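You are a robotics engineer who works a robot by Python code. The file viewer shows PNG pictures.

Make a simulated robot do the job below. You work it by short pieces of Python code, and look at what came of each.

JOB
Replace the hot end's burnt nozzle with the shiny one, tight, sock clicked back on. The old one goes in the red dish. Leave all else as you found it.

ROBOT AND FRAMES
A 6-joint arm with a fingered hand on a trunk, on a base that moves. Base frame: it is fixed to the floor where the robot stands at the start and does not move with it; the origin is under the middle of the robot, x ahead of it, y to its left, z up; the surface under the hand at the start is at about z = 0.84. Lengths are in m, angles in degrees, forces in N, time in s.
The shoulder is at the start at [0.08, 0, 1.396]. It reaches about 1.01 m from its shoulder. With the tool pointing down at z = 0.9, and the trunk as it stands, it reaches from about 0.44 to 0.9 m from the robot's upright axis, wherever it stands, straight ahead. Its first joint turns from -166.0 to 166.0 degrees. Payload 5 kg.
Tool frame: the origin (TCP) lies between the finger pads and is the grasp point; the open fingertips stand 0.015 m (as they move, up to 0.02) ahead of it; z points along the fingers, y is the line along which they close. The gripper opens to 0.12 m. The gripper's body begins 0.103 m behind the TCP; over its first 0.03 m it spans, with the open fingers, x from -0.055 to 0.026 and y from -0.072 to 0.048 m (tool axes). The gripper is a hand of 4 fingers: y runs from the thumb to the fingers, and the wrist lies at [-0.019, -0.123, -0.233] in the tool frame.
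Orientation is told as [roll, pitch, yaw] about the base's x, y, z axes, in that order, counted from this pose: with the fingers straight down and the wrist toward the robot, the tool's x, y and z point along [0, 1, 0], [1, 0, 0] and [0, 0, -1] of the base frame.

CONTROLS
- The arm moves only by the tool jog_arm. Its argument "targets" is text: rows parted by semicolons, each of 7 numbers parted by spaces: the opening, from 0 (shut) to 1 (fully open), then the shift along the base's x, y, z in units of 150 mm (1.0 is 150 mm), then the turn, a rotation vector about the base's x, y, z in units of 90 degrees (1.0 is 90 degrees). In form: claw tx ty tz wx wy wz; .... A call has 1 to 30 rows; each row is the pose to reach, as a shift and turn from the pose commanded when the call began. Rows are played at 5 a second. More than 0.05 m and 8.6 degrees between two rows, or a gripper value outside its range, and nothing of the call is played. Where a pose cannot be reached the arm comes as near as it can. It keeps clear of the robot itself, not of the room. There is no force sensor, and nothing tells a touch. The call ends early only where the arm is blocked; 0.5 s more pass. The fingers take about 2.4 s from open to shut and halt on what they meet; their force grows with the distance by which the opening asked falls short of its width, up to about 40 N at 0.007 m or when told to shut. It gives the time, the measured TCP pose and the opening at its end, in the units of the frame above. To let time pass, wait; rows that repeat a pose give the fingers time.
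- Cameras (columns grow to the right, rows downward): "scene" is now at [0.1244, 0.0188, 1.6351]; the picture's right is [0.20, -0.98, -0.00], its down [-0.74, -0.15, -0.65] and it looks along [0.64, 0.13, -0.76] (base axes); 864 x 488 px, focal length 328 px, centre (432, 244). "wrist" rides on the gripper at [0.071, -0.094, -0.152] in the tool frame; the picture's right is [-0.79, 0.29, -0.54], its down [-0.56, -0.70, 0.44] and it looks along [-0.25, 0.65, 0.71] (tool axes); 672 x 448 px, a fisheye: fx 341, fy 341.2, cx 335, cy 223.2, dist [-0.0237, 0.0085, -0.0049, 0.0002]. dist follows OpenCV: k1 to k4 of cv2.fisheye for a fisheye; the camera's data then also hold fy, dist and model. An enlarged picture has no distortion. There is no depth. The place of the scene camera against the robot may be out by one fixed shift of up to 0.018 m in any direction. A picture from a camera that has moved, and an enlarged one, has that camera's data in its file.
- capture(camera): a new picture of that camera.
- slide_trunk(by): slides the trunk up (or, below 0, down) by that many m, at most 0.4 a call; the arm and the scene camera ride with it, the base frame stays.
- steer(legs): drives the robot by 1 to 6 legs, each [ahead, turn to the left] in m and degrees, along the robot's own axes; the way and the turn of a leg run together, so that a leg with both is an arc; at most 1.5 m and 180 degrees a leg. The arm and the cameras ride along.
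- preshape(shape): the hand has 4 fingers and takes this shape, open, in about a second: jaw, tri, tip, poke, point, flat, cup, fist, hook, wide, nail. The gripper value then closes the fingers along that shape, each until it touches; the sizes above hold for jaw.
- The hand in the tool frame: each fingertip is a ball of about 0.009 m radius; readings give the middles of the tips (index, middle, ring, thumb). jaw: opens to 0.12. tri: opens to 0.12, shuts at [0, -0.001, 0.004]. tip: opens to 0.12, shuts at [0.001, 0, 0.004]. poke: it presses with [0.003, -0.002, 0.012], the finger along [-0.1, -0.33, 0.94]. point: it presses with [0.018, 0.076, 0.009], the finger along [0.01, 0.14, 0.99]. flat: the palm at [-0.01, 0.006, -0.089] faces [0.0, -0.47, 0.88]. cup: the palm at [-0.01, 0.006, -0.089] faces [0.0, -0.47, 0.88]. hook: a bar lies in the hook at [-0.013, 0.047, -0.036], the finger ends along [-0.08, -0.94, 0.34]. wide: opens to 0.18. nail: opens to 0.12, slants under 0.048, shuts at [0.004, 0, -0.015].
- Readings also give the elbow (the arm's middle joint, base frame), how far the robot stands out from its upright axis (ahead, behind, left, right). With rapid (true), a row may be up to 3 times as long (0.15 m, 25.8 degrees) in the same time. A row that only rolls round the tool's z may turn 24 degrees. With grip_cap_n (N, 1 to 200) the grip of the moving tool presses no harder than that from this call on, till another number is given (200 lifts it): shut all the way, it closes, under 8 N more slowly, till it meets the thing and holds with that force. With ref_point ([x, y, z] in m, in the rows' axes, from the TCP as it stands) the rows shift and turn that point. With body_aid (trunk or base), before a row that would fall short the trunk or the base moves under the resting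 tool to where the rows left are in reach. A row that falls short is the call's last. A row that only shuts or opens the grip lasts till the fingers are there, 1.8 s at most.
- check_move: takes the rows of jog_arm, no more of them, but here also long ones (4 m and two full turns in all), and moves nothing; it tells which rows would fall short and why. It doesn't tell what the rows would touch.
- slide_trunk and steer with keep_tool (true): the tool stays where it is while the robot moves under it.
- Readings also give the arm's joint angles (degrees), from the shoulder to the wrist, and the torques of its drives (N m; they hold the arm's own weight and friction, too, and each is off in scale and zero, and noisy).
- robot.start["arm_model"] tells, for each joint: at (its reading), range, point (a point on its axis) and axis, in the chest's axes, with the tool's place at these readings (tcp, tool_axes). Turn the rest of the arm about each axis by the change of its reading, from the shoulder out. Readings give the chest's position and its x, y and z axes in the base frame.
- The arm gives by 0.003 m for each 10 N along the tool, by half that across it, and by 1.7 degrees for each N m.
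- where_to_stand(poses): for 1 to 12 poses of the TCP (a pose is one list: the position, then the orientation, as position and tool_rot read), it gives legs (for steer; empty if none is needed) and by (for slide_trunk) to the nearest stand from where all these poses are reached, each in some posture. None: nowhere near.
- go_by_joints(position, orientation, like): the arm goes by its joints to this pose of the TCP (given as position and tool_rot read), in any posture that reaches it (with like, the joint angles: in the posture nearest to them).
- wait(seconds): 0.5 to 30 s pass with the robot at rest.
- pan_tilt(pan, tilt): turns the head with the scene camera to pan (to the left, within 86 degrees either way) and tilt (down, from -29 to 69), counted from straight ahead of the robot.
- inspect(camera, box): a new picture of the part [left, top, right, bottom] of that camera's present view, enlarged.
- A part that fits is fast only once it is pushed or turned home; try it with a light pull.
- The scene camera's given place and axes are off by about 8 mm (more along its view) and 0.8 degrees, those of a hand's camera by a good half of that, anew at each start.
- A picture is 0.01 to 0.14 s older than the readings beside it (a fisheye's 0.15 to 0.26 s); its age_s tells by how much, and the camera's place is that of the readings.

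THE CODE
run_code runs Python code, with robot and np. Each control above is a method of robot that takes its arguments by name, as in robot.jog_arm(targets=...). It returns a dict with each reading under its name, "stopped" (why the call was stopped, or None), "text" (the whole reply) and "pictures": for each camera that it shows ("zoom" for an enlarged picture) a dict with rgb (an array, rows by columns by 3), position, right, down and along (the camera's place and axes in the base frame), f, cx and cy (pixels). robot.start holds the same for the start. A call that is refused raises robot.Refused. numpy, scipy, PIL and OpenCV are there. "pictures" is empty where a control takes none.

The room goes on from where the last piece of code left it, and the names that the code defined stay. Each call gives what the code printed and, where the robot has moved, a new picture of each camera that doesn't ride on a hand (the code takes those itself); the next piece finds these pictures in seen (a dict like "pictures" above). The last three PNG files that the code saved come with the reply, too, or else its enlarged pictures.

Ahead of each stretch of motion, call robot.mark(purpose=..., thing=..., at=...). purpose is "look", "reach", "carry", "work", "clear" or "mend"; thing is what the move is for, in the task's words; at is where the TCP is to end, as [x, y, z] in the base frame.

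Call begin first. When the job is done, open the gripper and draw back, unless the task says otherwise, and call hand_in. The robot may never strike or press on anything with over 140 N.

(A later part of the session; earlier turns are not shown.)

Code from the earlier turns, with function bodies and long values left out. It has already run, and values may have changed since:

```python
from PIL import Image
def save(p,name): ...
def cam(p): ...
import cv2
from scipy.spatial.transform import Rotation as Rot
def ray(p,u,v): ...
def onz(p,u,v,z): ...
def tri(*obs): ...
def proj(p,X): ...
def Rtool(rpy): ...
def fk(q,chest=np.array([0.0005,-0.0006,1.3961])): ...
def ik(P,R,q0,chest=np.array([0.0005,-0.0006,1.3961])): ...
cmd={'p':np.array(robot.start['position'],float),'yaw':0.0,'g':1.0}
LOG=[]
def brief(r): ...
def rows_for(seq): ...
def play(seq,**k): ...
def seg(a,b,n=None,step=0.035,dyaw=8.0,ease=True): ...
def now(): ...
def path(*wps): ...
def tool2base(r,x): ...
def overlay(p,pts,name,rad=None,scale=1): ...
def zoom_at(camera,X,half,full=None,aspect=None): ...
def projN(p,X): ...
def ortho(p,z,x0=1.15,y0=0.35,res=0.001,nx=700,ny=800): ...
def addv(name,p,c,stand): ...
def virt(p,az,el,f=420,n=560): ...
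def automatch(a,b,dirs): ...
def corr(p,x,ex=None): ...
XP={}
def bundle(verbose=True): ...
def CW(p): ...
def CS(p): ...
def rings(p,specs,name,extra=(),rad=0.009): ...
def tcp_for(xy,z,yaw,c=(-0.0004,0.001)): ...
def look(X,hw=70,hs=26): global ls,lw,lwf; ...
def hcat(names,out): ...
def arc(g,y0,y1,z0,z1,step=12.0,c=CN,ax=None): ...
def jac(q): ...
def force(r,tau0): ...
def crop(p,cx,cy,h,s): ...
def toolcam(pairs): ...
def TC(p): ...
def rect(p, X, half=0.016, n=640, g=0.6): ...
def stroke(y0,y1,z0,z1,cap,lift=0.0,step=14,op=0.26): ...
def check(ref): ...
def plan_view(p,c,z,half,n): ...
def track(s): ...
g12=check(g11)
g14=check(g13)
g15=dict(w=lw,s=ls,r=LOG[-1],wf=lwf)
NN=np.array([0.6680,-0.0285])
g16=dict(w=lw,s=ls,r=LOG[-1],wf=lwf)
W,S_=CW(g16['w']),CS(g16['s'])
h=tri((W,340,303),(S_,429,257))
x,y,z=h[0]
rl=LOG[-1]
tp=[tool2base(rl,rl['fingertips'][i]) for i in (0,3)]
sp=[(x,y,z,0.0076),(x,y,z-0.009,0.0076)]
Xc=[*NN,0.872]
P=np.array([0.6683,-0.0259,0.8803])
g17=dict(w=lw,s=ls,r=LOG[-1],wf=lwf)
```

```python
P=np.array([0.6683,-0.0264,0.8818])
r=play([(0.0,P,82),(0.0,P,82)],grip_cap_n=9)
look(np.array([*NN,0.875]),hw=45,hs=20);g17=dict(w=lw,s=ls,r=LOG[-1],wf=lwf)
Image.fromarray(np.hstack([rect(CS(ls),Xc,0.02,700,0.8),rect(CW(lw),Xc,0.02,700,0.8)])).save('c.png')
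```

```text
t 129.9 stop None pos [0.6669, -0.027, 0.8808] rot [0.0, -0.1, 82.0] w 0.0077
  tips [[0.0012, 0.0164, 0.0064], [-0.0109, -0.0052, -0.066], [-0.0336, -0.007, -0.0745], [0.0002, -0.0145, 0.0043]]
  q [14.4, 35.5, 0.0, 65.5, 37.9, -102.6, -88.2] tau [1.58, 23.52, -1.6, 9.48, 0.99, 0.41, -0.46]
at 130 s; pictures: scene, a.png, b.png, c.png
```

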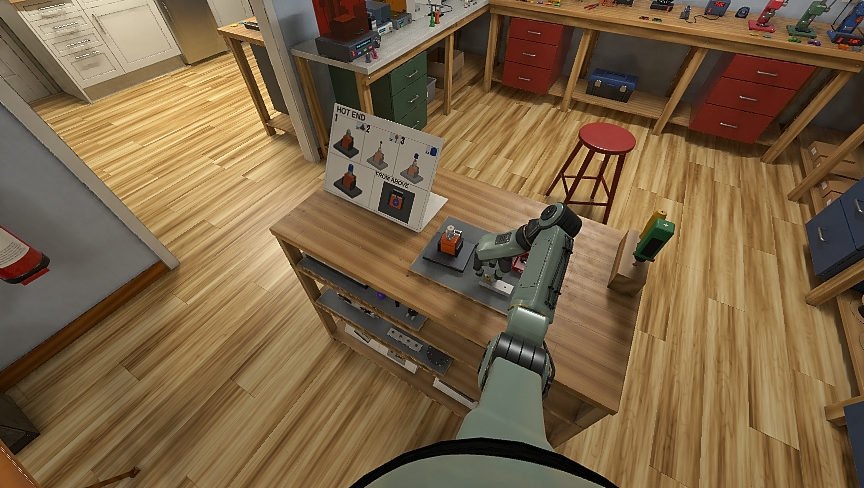

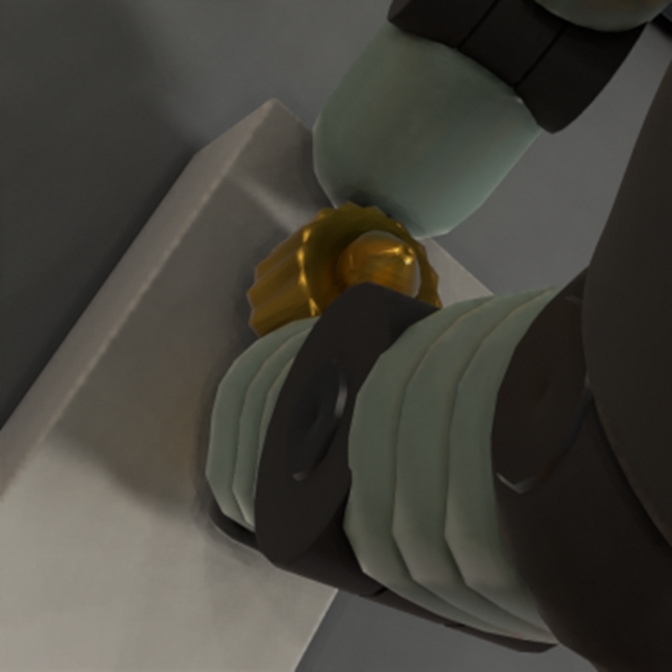

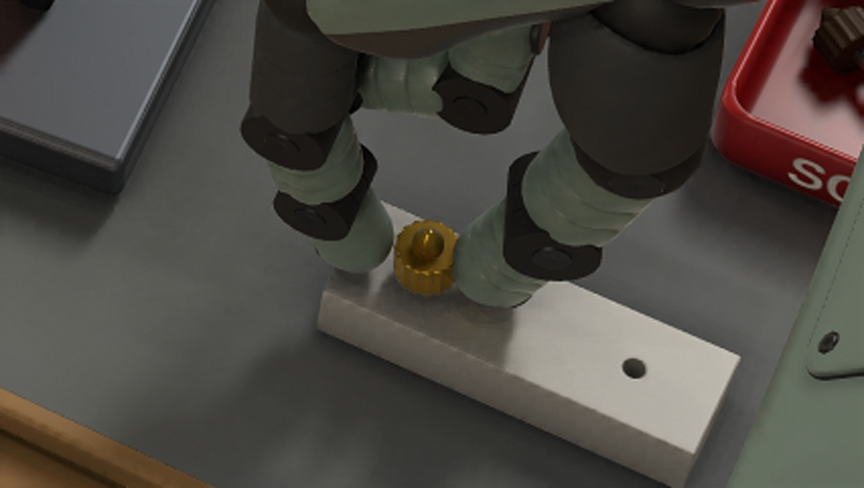

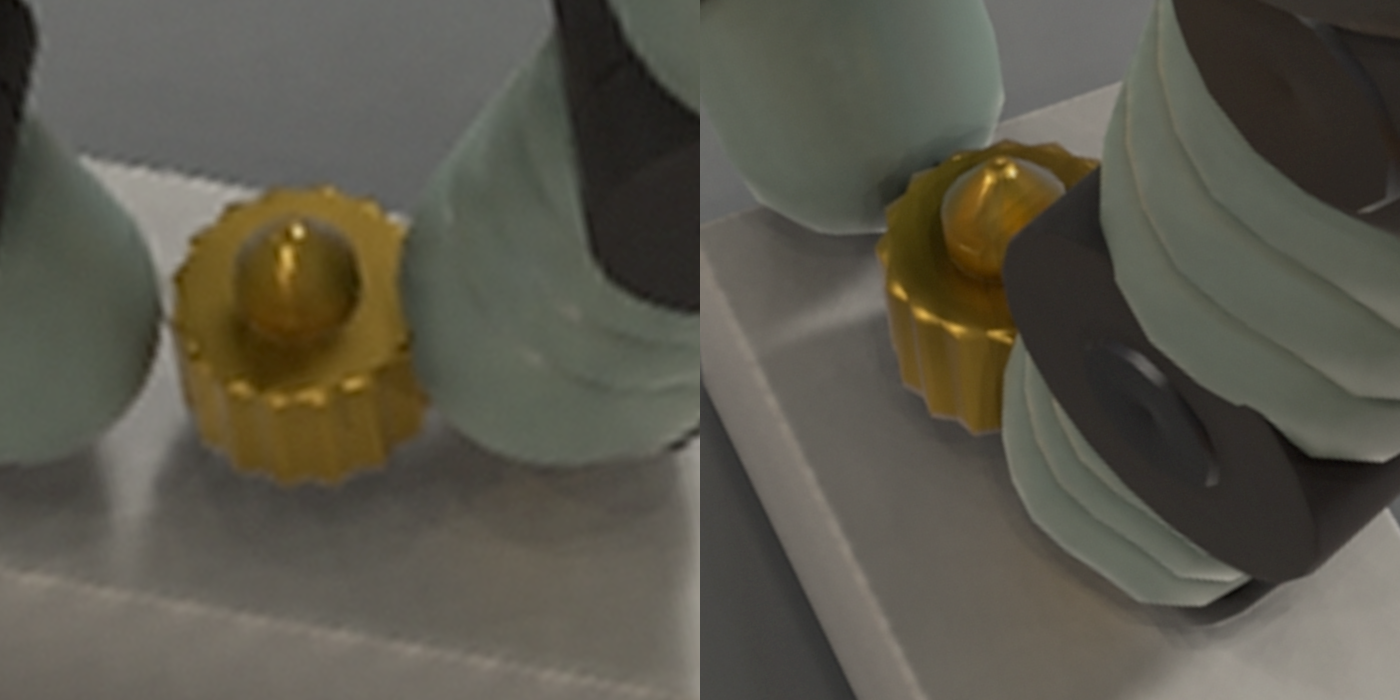

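```python
cmd['tilt']=np.zeros(2)
def Rfull(yaw,tilt): return Rtool([0,0,yaw])@Rot.from_rotvec(np.radians([tilt[0],tilt[1],0])).as_matrix()
def rows_for(seq):
    Rc=Rfull(cmd['yaw'],cmd['tilt']);out=[]
    for row in seq:
        g,p,y=row[:3];t=row[3] if len(row)>3 else cmd['tilt']
        rv=Rot.from_matrix(Rfull(y,t)@Rc.T).as_rotvec(degrees=True)
        dy=y-cmd['yaw']
        if abs(dy)>90 and rv[2]*dy<0: rv=rv*(1-360/np.linalg.norm(rv))
        out.append('%.4f %.5f %.5f %.5f %.5f %.5f %.5f'%(g,*((np.array(p)-cmd['p'])/0.15),*(rv/90)))
    return '; '.join(out)
def play(seq,**k):
    r=robot.jog_arm(targets=rows_for(seq),**k)
    g,p,y=seq[-1][:3]
    cmd.update(p=np.array(p,float),yaw=float(y),g=float(g))
    if len(seq[-1])>3: cmd['tilt']=np.array(seq[-1][3],float)
    LOG.append({k:v for k,v in r.items() if k!='pictures'})
    brief(r)
    if r['stopped']: print(r['text'])
    return r
P=np.array([0.6683,-0.0268,0.8810]);T5=(-5.0,0.0)
print(Rfull(82,T5))
r=play([(0.22,cmd['p'].copy(),82),(0.22,P+[0,0,0.0005],82,T5),(0.22,P,82,T5),(0.0,P,82,T5)],grip_cap_n=9)
look(np.array([*NN,0.875]),hw=45,hs=20);g17=dict(w=lw,s=ls,r=LOG[-1],wf=lwf)
Image.fromarray(np.hstack([rect(CS(ls),Xc,0.02,700,0.8),rect(CW(lw),Xc,0.02,700,0.8)])).save('c.png')
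```

```text
[[-0.9903  0.1386  0.0121]
 [ 0.1392  0.9865  0.0863]
 [ 0.      0.0872 -0.9962]]
t 132.6 stop None pos [0.6685, -0.0281, 0.8816] rot [0.0, -4.9, 82.0] w 0.0114
  tips [[0.0013, 0.0123, 0.0047], [-0.012, -0.0042, -0.0586], [-0.0328, -0.0082, -0.0677], [0.0005, -0.0156, 0.003]]
  q [16.3, 35.9, 0.0, 63.0, 42.6, -102.1, -90.1] tau [0.24, 22.08, -1.28, 7.72, 1.66, 0.33, -0.42]
at 133 s; pictures: scene, a.png, b.png, c.png
```

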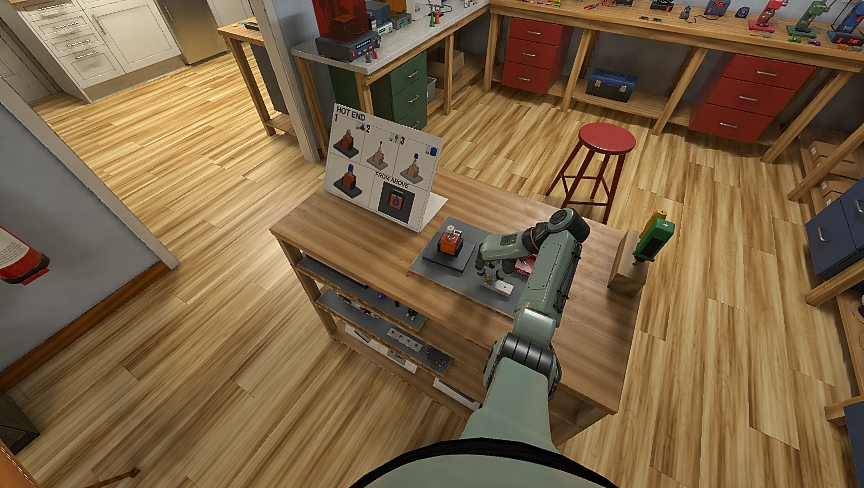

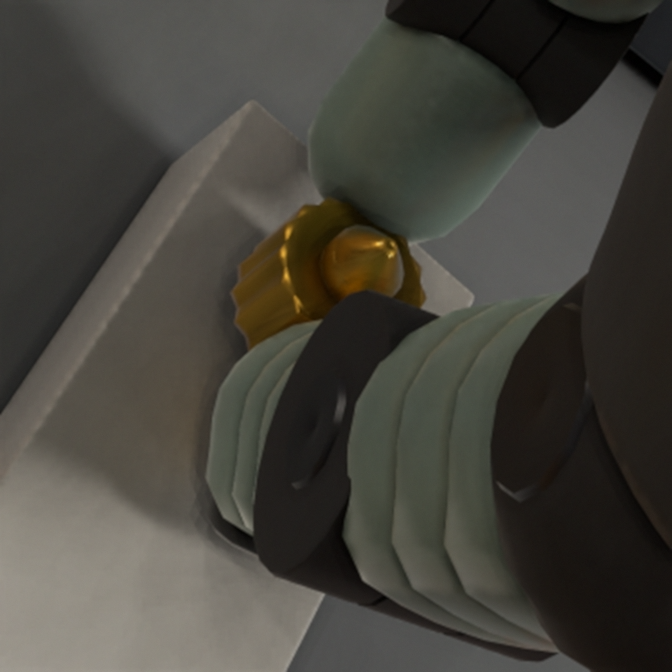

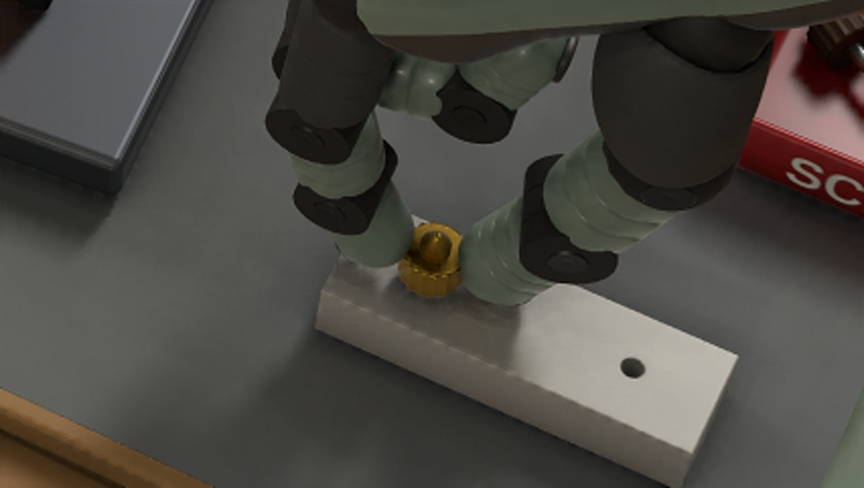

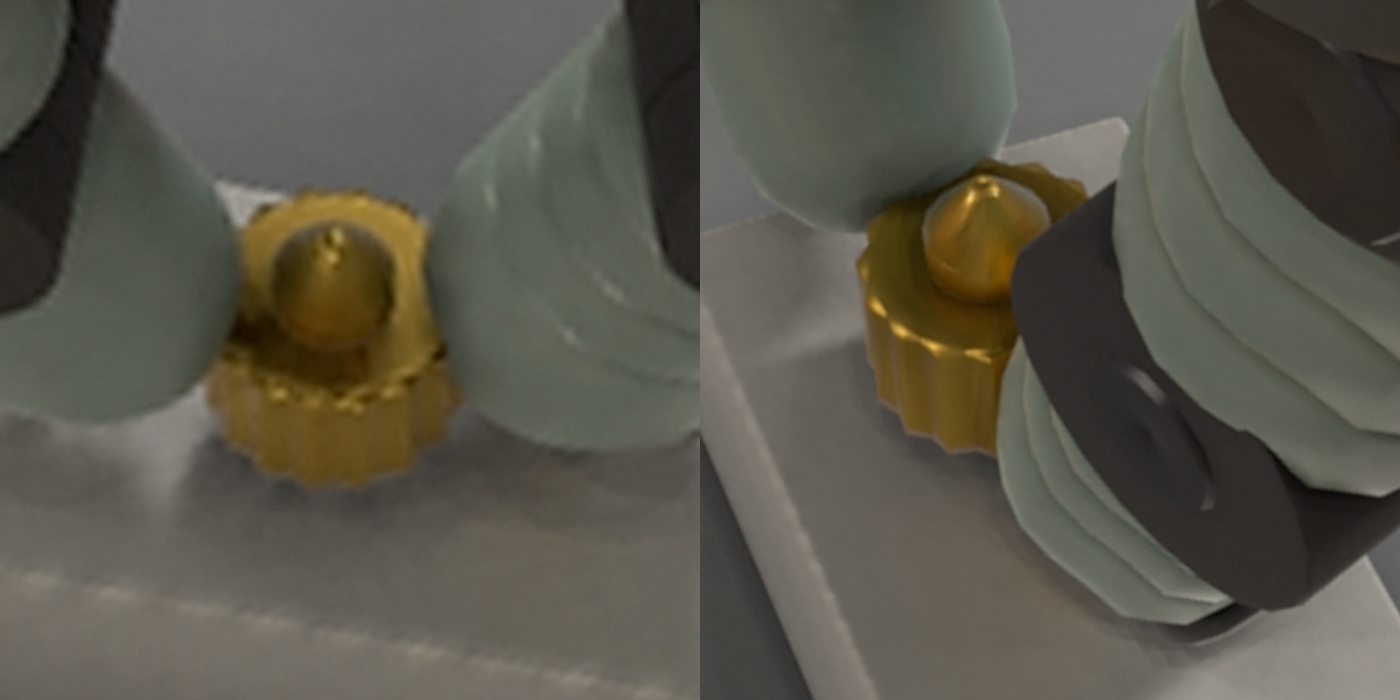

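```python
for g,(u,v) in ((g15,(485,240)),(g14,(447,264)),(g12,(439,259)),(g17,(389,243))):
    o,d=ray(TC(g['w']),u,v);t=g['r']['fingertips'];m=(np.array(t[0])+t[3])/2
    print(m,[ (o+d*(z_-o[2])/d[2]).round(4) for z_ in (-0.002,-0.004,-0.006)])
def rectT(p,X,half=0.016,n=640,g=0.7):
    q=TC(p);d=np.array(X)-q['position'];d/=np.linalg.norm(d);r_=np.cross(d,[0,0,-1.]);r_/=np.linalg.norm(r_);dn=np.cross(d,r_)
    J,I=np.meshgrid(np.linspace(-half,half,n),np.linspace(-half,half,n))
    uv=projN(q,np.array(X)+J[...,None]*r_+I[...,None]*dn).astype(np.float32)
    a=cv2.remap(np.asarray(p['rgb']).astype(np.uint8),uv[...,0],uv[...,1],cv2.INTER_CUBIC)
    return (255*(a/255.)**g).astype(np.uint8)
Image.fromarray(np.hstack([rectT(g15['w'],[0,0,0.002],0.02,700),rectT(g17['w'],[0,0,0.002],0.02,700)])).save('a.png')
```

```text
[ 0.0013 -0.0021  0.0039] [array([-0.0006,  0.0005, -0.002 ]), array([ 0.0003, -0.0008, -0.004 ]), array([ 0.0012, -0.0022, -0.006 ])]
[ 0.0014 -0.0016  0.0042] [array([-0.0007,  0.0015, -0.002 ]), array([ 0.0002,  0.0002, -0.004 ]), array([ 0.0011, -0.0012, -0.006 ])]
[ 0.0014 -0.0017  0.0043] [array([ 0.0001,  0.0015, -0.002 ]), array([ 0.001 ,  0.0001, -0.004 ]), array([ 0.002 , -0.0013, -0.006 ])]
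[ 0.0009 -0.0016  0.0039] [array([ 0.0032,  0.0005, -0.002 ]), array([ 0.0041, -0.0008, -0.004 ]), array([ 0.005 , -0.0022, -0.006 ])]
at 133 s; pictures: a.png
```

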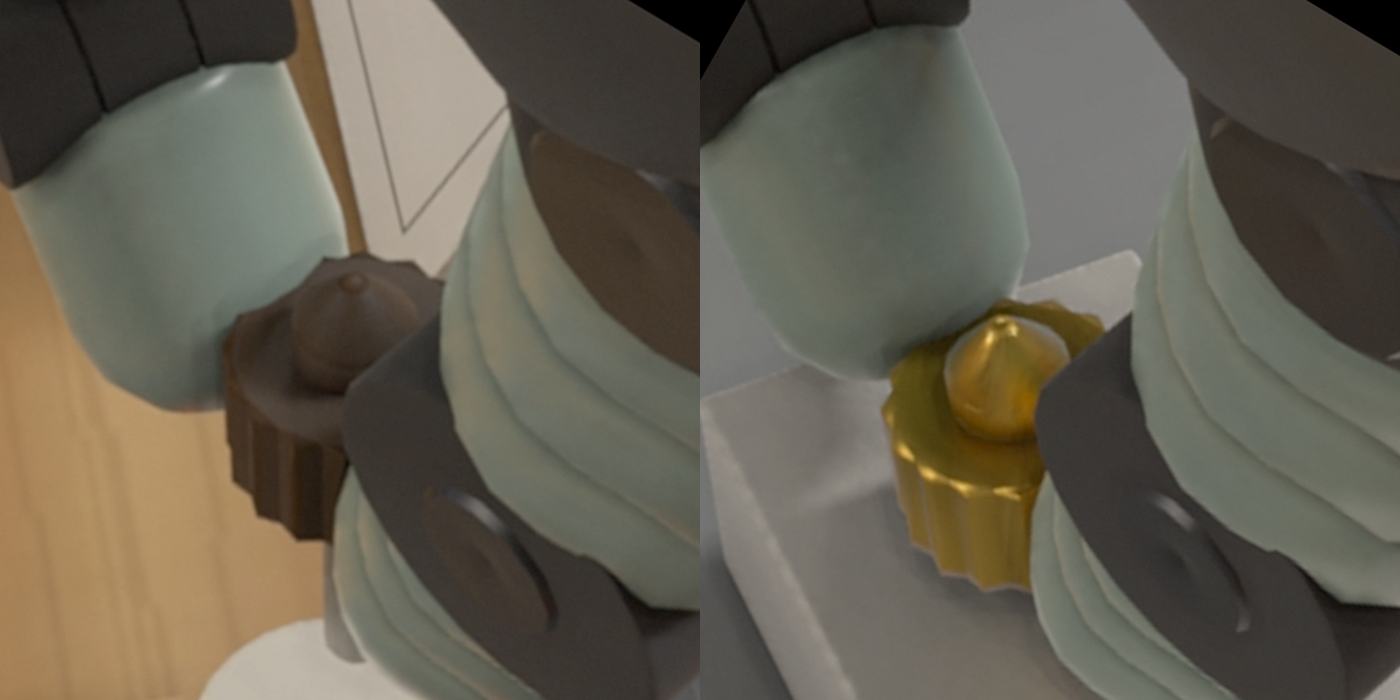

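```python
P=np.array([0.6660,-0.0265,0.8800])
r=play([(0.2,cmd['p'].copy(),82),(0.2,P,82),(0.0,P,82)],grip_cap_n=9)
look(np.array([*NN,0.875]),hw=45,hs=20);g17=dict(w=lw,s=ls,r=LOG[-1],wf=lwf)
Image.fromarray(np.hstack([rect(CS(ls),Xc,0.02,700,0.8),rectT(g17['w'],[0,0,0.002],0.02,700)])).save('c.png')
```

```text
t 138.7 stop None pos [0.6664, -0.029, 0.8825] rot [-0.1, -4.7, 81.8] w 0.0065
  tips [[0.0013, 0.0123, 0.0047], [-0.011, -0.0044, -0.0573], [-0.0324, -0.0083, -0.0658], [-0.0011, -0.0168, 0.0034]]
  q [16.3, 35.6, 0.0, 63.7, 42.3, -102.4, -89.8] tau [-1.25, 19.64, -1.51, 6.63, 1.65, 0.37, -0.51]
at 139 s; pictures: scene, a.png, b.png, c.png
```

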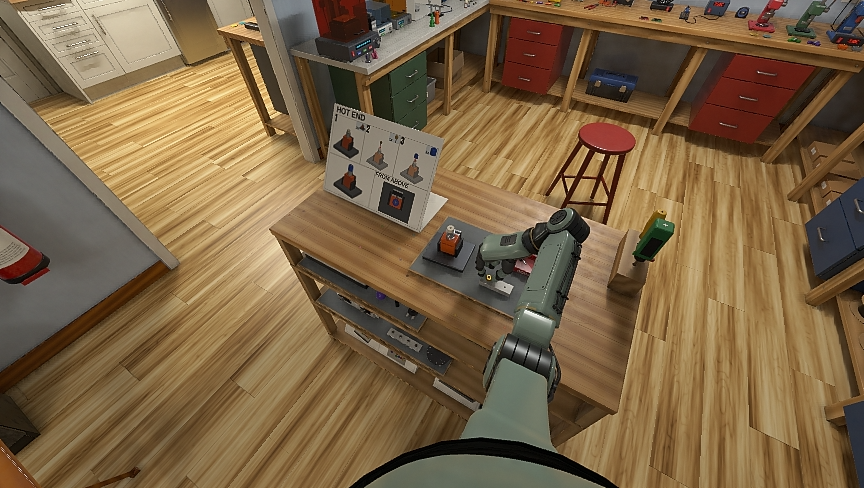

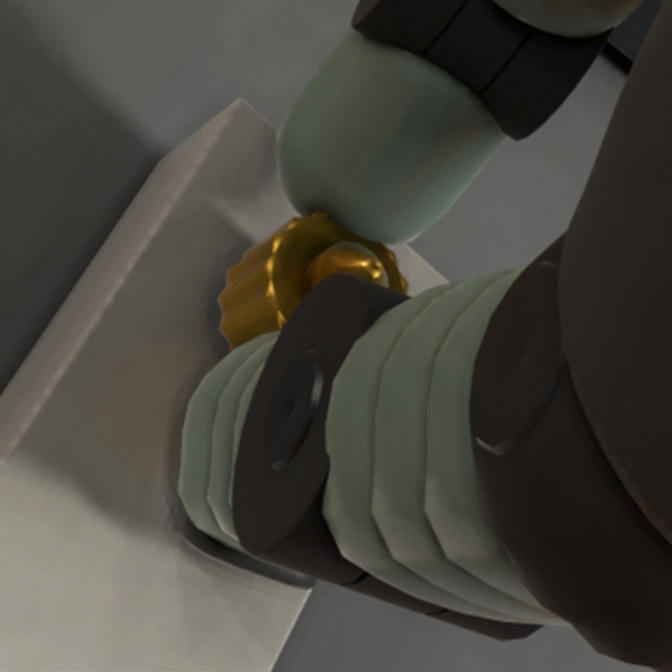

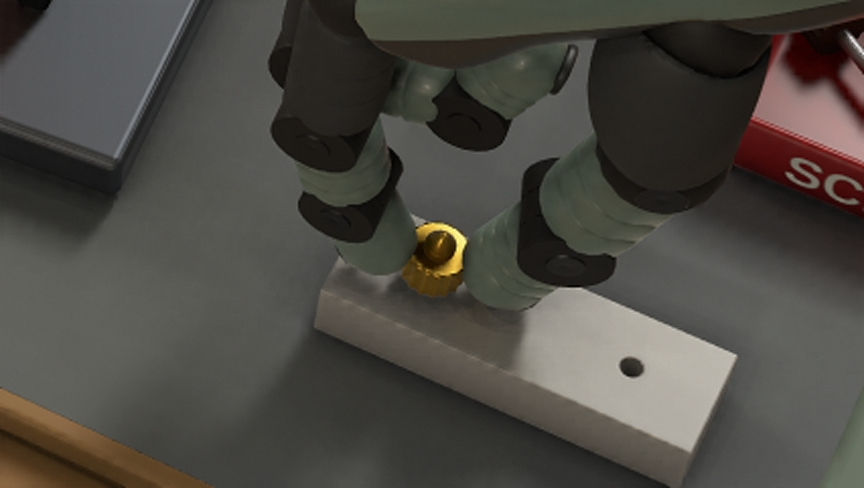

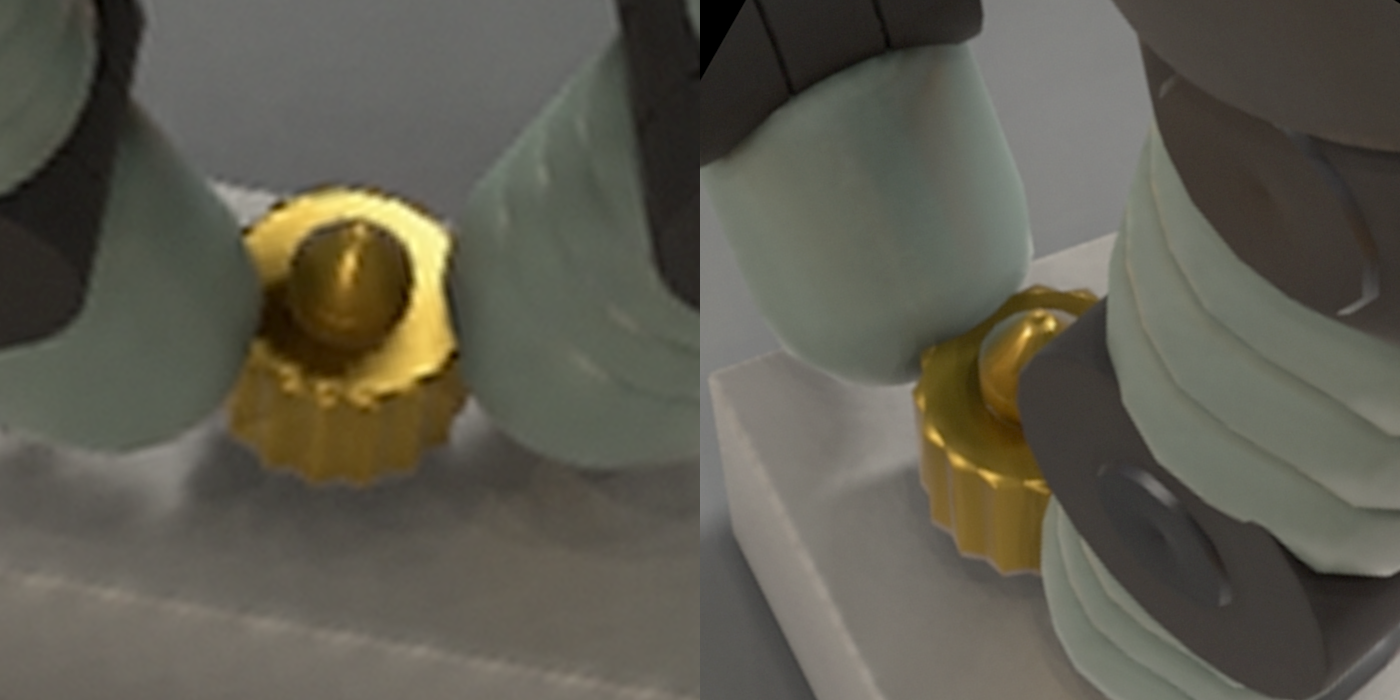

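```python
robot.mark(purpose='carry',thing='shiny nozzle',at=[0.753,0.096,0.977])
P=np.array([0.6660,-0.0270,0.8800])
r=play([(0.0,P+[0,0,0.0015],82),(0.0,P+[0,0,0.003],82),(0.0,P+[0,0,0.0045],82),(0.0,P+[0,0,0.007],82)])
look(np.array([*NN,0.878]),hw=45,hs=20);g18=dict(w=lw,s=ls,r=LOG[-1],wf=lwf)
Image.fromarray(np.hstack([rect(CS(ls),Xc,0.02,700,0.8),rectT(g18['w'],[0,0,0.002],0.02,700)])).save('c.png')
```

```text
t 139.9 stop None pos [0.6667, -0.027, 0.8849] rot [0.0, -5.0, 82.0] w 0.007
  tips [[0.0013, 0.0123, 0.0047], [-0.0111, -0.0028, -0.0689], [-0.0326, -0.0057, -0.0772], [-0.001, -0.0156, 0.0046]]
  q [16.3, 35.6, 0.0, 64.1, 42.7, -102.8, -89.5] tau [0.82, 23.99, -1.92, 9.27, 1.9, 0.07, -0.29]
at 140 s; pictures: scene, a.png, b.png, c.png
```

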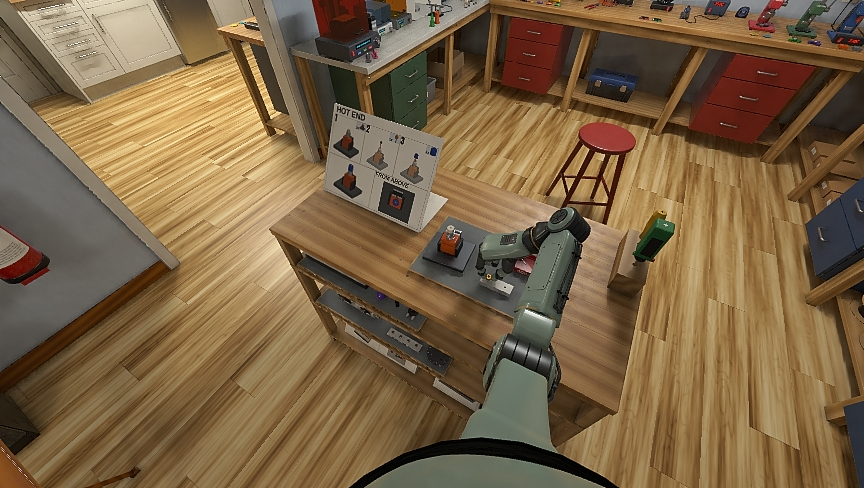

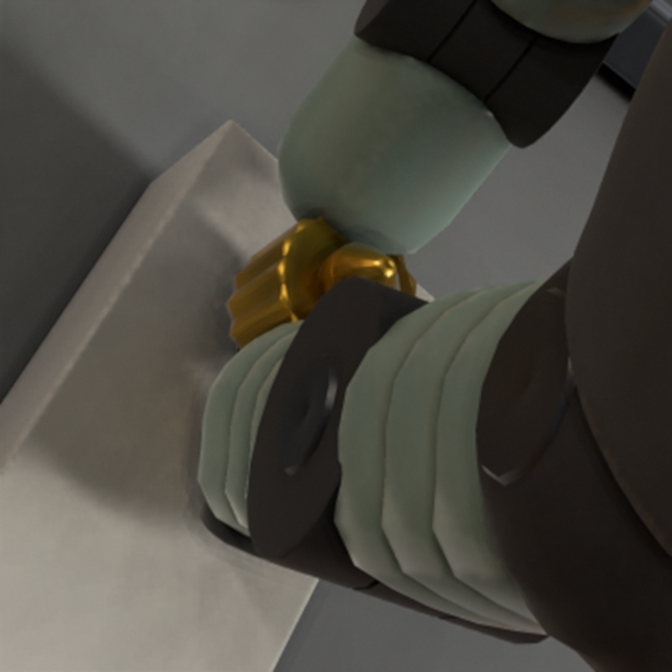

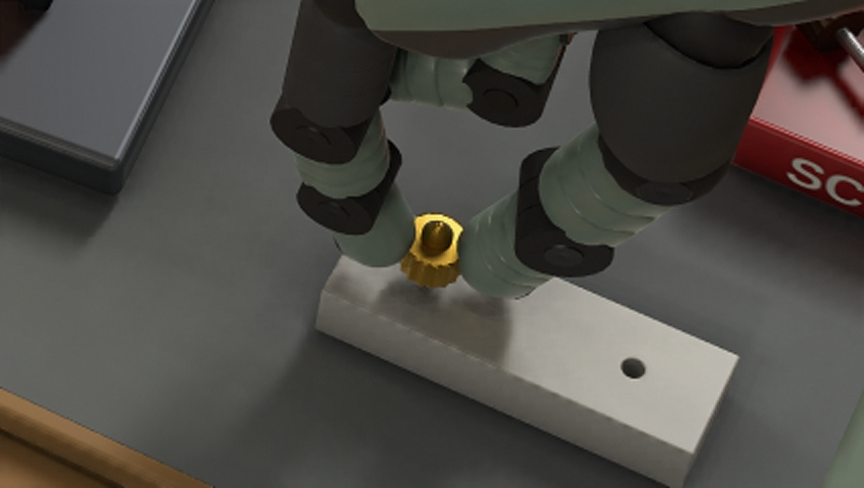

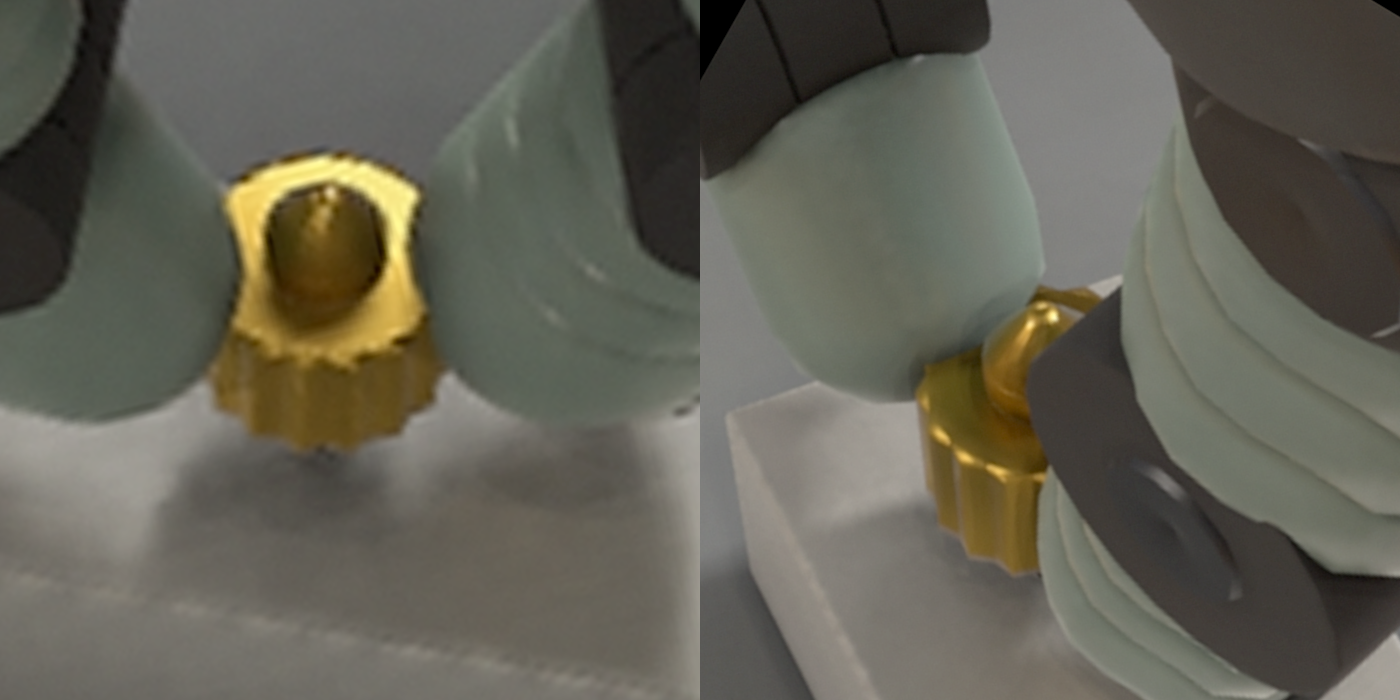

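```python
p=cmd['p'].copy()
HO=np.array([0.7530,0.0953])
Tgt=np.array([HO[0]+0.001,HO[1]+0.001,0.999])
seq=path((0,p+[0,0,0.009],82,dict(n=2)),(0,p+[0,0,0.024],82,dict(n=2)),(0,[0.674,-0.017,0.942],83,dict(n=1)),(0,[0.692,0.008,0.975],85,dict(n=1)),(0,[0.716,0.043,0.999],88,dict(n=1)),(0,[0.739,0.076,1.008],91,dict(n=1)),(0,[0.751,0.093,1.008],92,dict(n=1)),(0,Tgt,92,dict(n=2)))
print(robot.check_move(targets=rows_for(seq))['text'])
r=play(seq)
def insp():
    look(np.array([*HO,0.977]),hw=50,hs=20);g=dict(w=lw,s=ls,r=LOG[-1],wf=lwf)
    Xc=[*HO,0.978]
    Image.fromarray(np.hstack([rect(CS(ls),Xc,0.025,1000,0.8),rect(CW(lw),Xc,0.025,1000,0.8)])).save('c.png');return g
g19=insp()
```

```text
every row is in reach
fingertips at the last pose, as now bent (base frame): [[0.751, 0.11, 0.995], [0.765, 0.088, 1.067], [0.787, 0.086, 1.075], [0.754, 0.082, 0.994]]
t 146.0 stop None pos [0.7536, 0.0963, 0.9997] rot [0.2, -5.0, 92.1] w 0.007
  tips [[0.0013, 0.0123, 0.0047], [-0.0111, -0.0028, -0.0689], [-0.0329, -0.0053, -0.0774], [-0.001, -0.0156, 0.0046]]
  q [3.7, 55.9, 0.0, 44.2, 42.8, -101.4, -87.4] tau [1.99, 29.05, -1.98, 9.93, 1.66, 0.31, -0.39]
at 146 s; pictures: scene, a.png, b.png, c.png
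```

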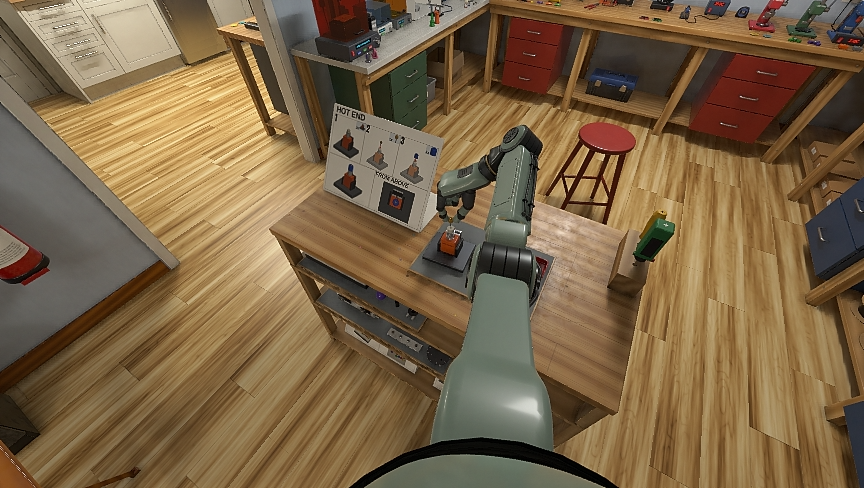

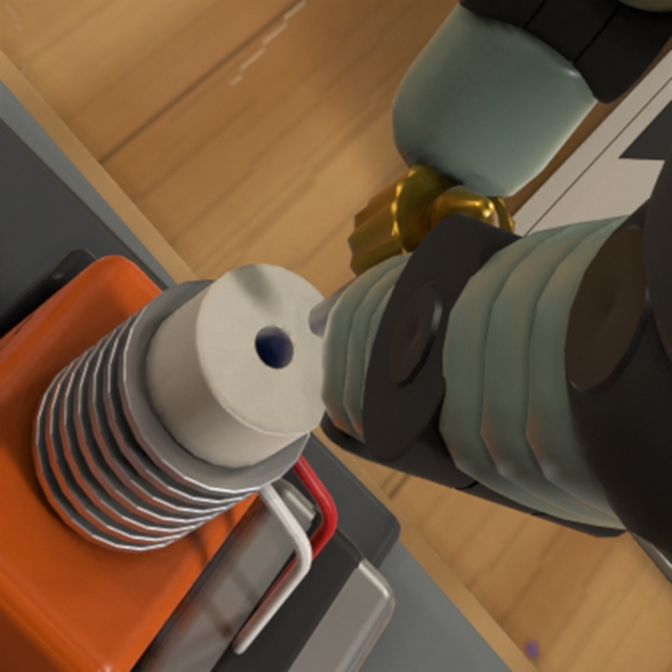

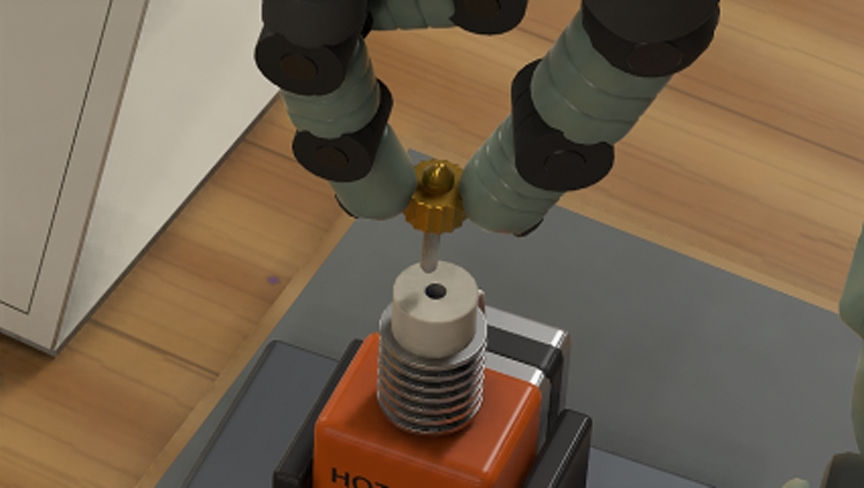

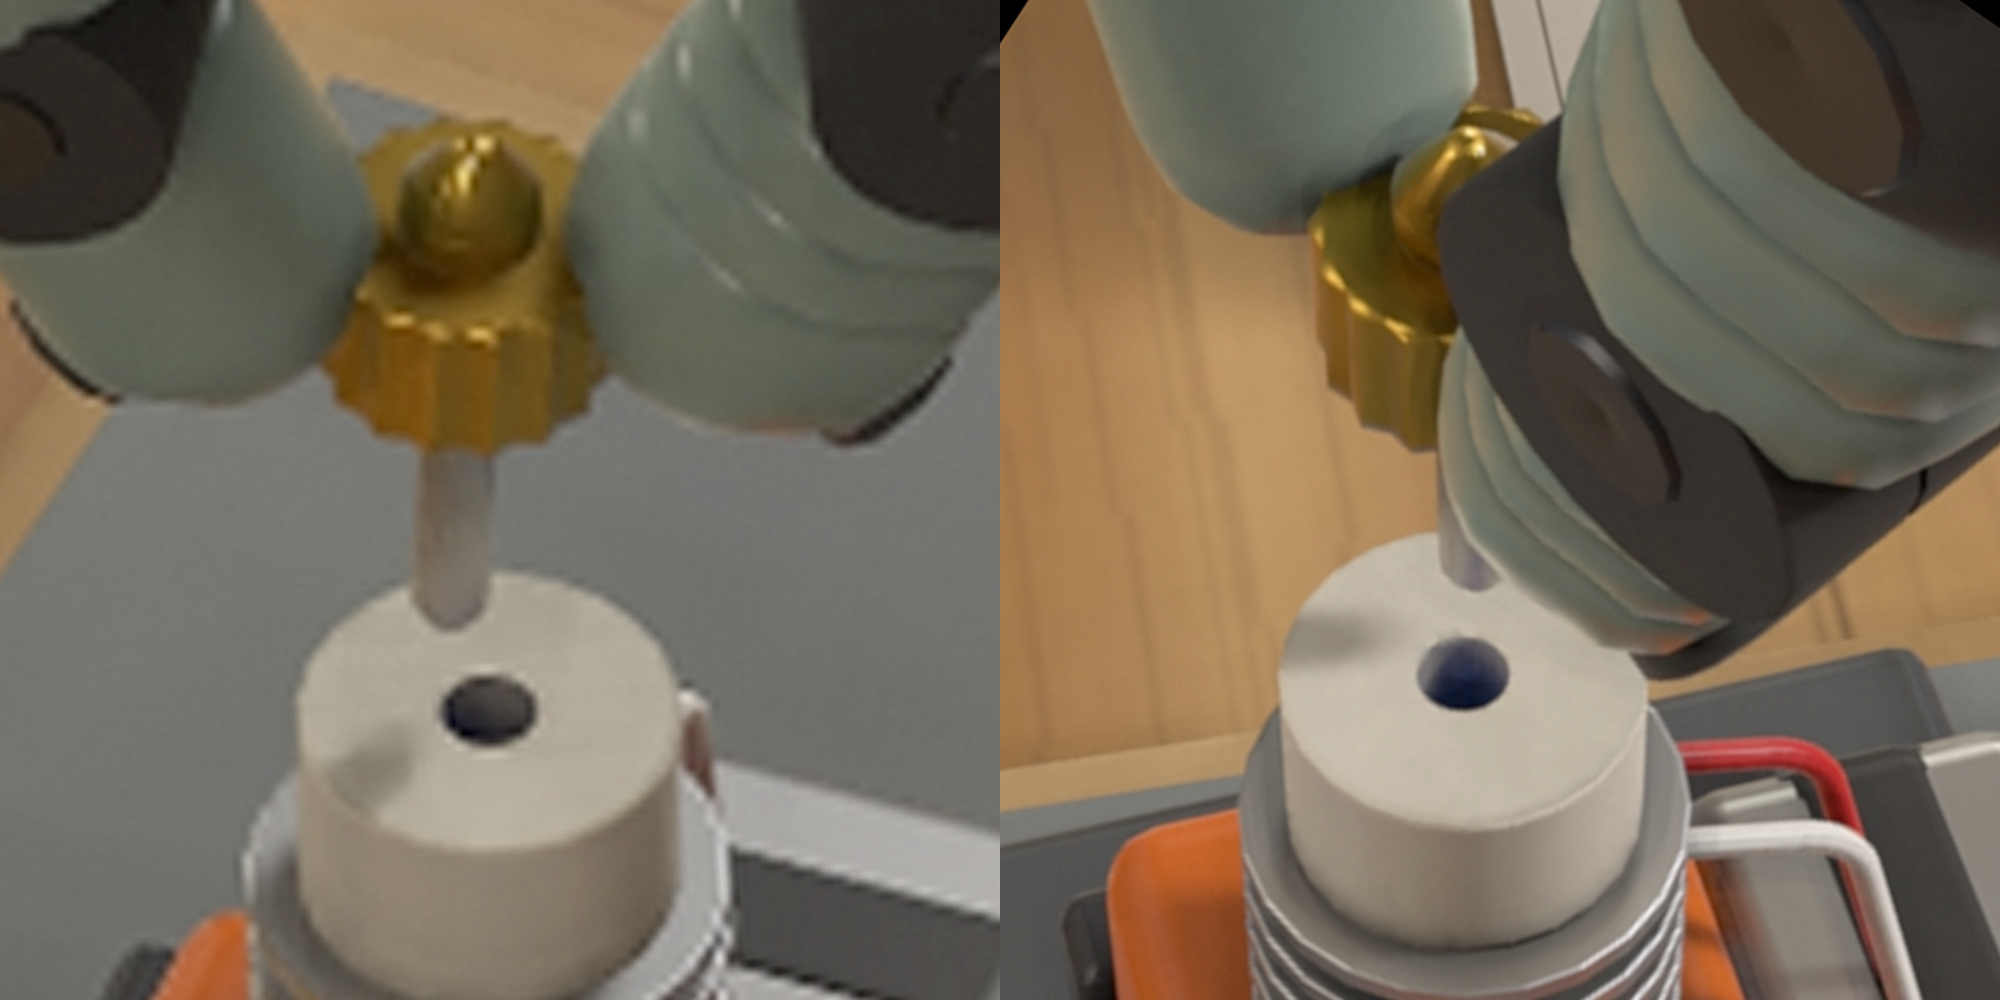

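```python
def basis(p,X):
    d=np.array(X)-p['position'];L=np.linalg.norm(d);d/=L;r_=np.cross(d,[0,0,1.]);r_/=np.linalg.norm(r_);return r_,np.cross(d,r_),d,L
def rel(g,Xc,ref3d,s_ref,w_ref,s_pt,w_pt,scale=20000.,c0=499.5):
    Xc=np.array(Xc,float);obs=[]
    for p,rf,pt in ((CS(g['s']),s_ref,s_pt),(CW(g['w']),w_ref,w_pt)):
        r_,dn,d,L=basis(p,Xc);v=np.array(ref3d)-p['position'];pr=np.array([v@r_,v@dn])/(v@d)*L
        uv=pr+(np.array(pt)-np.array(rf))/scale
        dd=d*L+uv[0]*r_+uv[1]*dn;obs.append((p['position'],dd/np.linalg.norm(dd)))
    A=np.zeros((3,3));b=np.zeros(3)
    for o,d in obs: M=np.eye(3)-np.outer(d,d);A+=M;b+=M@o
    X=np.linalg.solve(A,b);return (X-ref3d)*1000,[round(1000*np.linalg.norm(np.cross(X-o,d)),2) for o,d in obs]
H3=np.array([*HO,0.962]);Xc=[*HO,0.978]
e=rel(g19,Xc,H3,(489,710),(463,673),(451,603),(478,560));t_=rel(g19,Xc,H3,(489,710),(463,673),(478,146),(471,138))
print(e,t_);ax=t_[0]-e[0];print('axis',ax,np.linalg.norm(ax),np.degrees(ax[:2]/ax[2]))
print(basis(CS(g19['s']),Xc)[:3],basis(CW(g19['w']),Xc)[:3])
```

```text
(array([2.0981, 2.2624, 5.5744]), [np.float64(0.16), np.float64(0.16)]) (array([ 0.74  ,  0.7212, 39.5726]), [np.float64(0.23), np.float64(0.23)])
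axis [-1.3582 -1.5412 33.9982] 34.06019415416198 [-2.2889 -2.5973]
(array([ 0.1171, -0.9931,  0.    ]), array([-0.7103, -0.0837, -0.6989]), array([ 0.6941,  0.0818, -0.7153])) (array([ 0.876 , -0.4823,  0.    ]), array([-0.3743, -0.6799, -0.6306]), array([ 0.3041,  0.5524, -0.7761]))
at 146 s; pictures: none, as the robot has not moved
```

```python
T2=(-2.4,2.3)
P=cmd['p']+np.array([-0.0009,-0.0009,-0.0034])
r=play([(0,(cmd['p']+P)/2,92,(-3.7,1.15)),(0,P,92,T2)])
g20=insp()
```

```text
t 146.7 stop None pos [0.7531, 0.0965, 0.9958] rot [2.1, -2.5, 92.0] w 0.007
  tips [[0.0013, 0.0123, 0.0047], [-0.0111, -0.0028, -0.0689], [-0.0329, -0.0053, -0.0774], [-0.001, -0.0156, 0.0046]]
  q [2.8, 57.6, 0.0, 41.1, 40.0, -101.4, -86.9] tau [2.06, 28.8, -1.29, 9.53, 1.48, 0.06, -0.28]
at 147 s; pictures: scene, a.png, b.png, c.png
```

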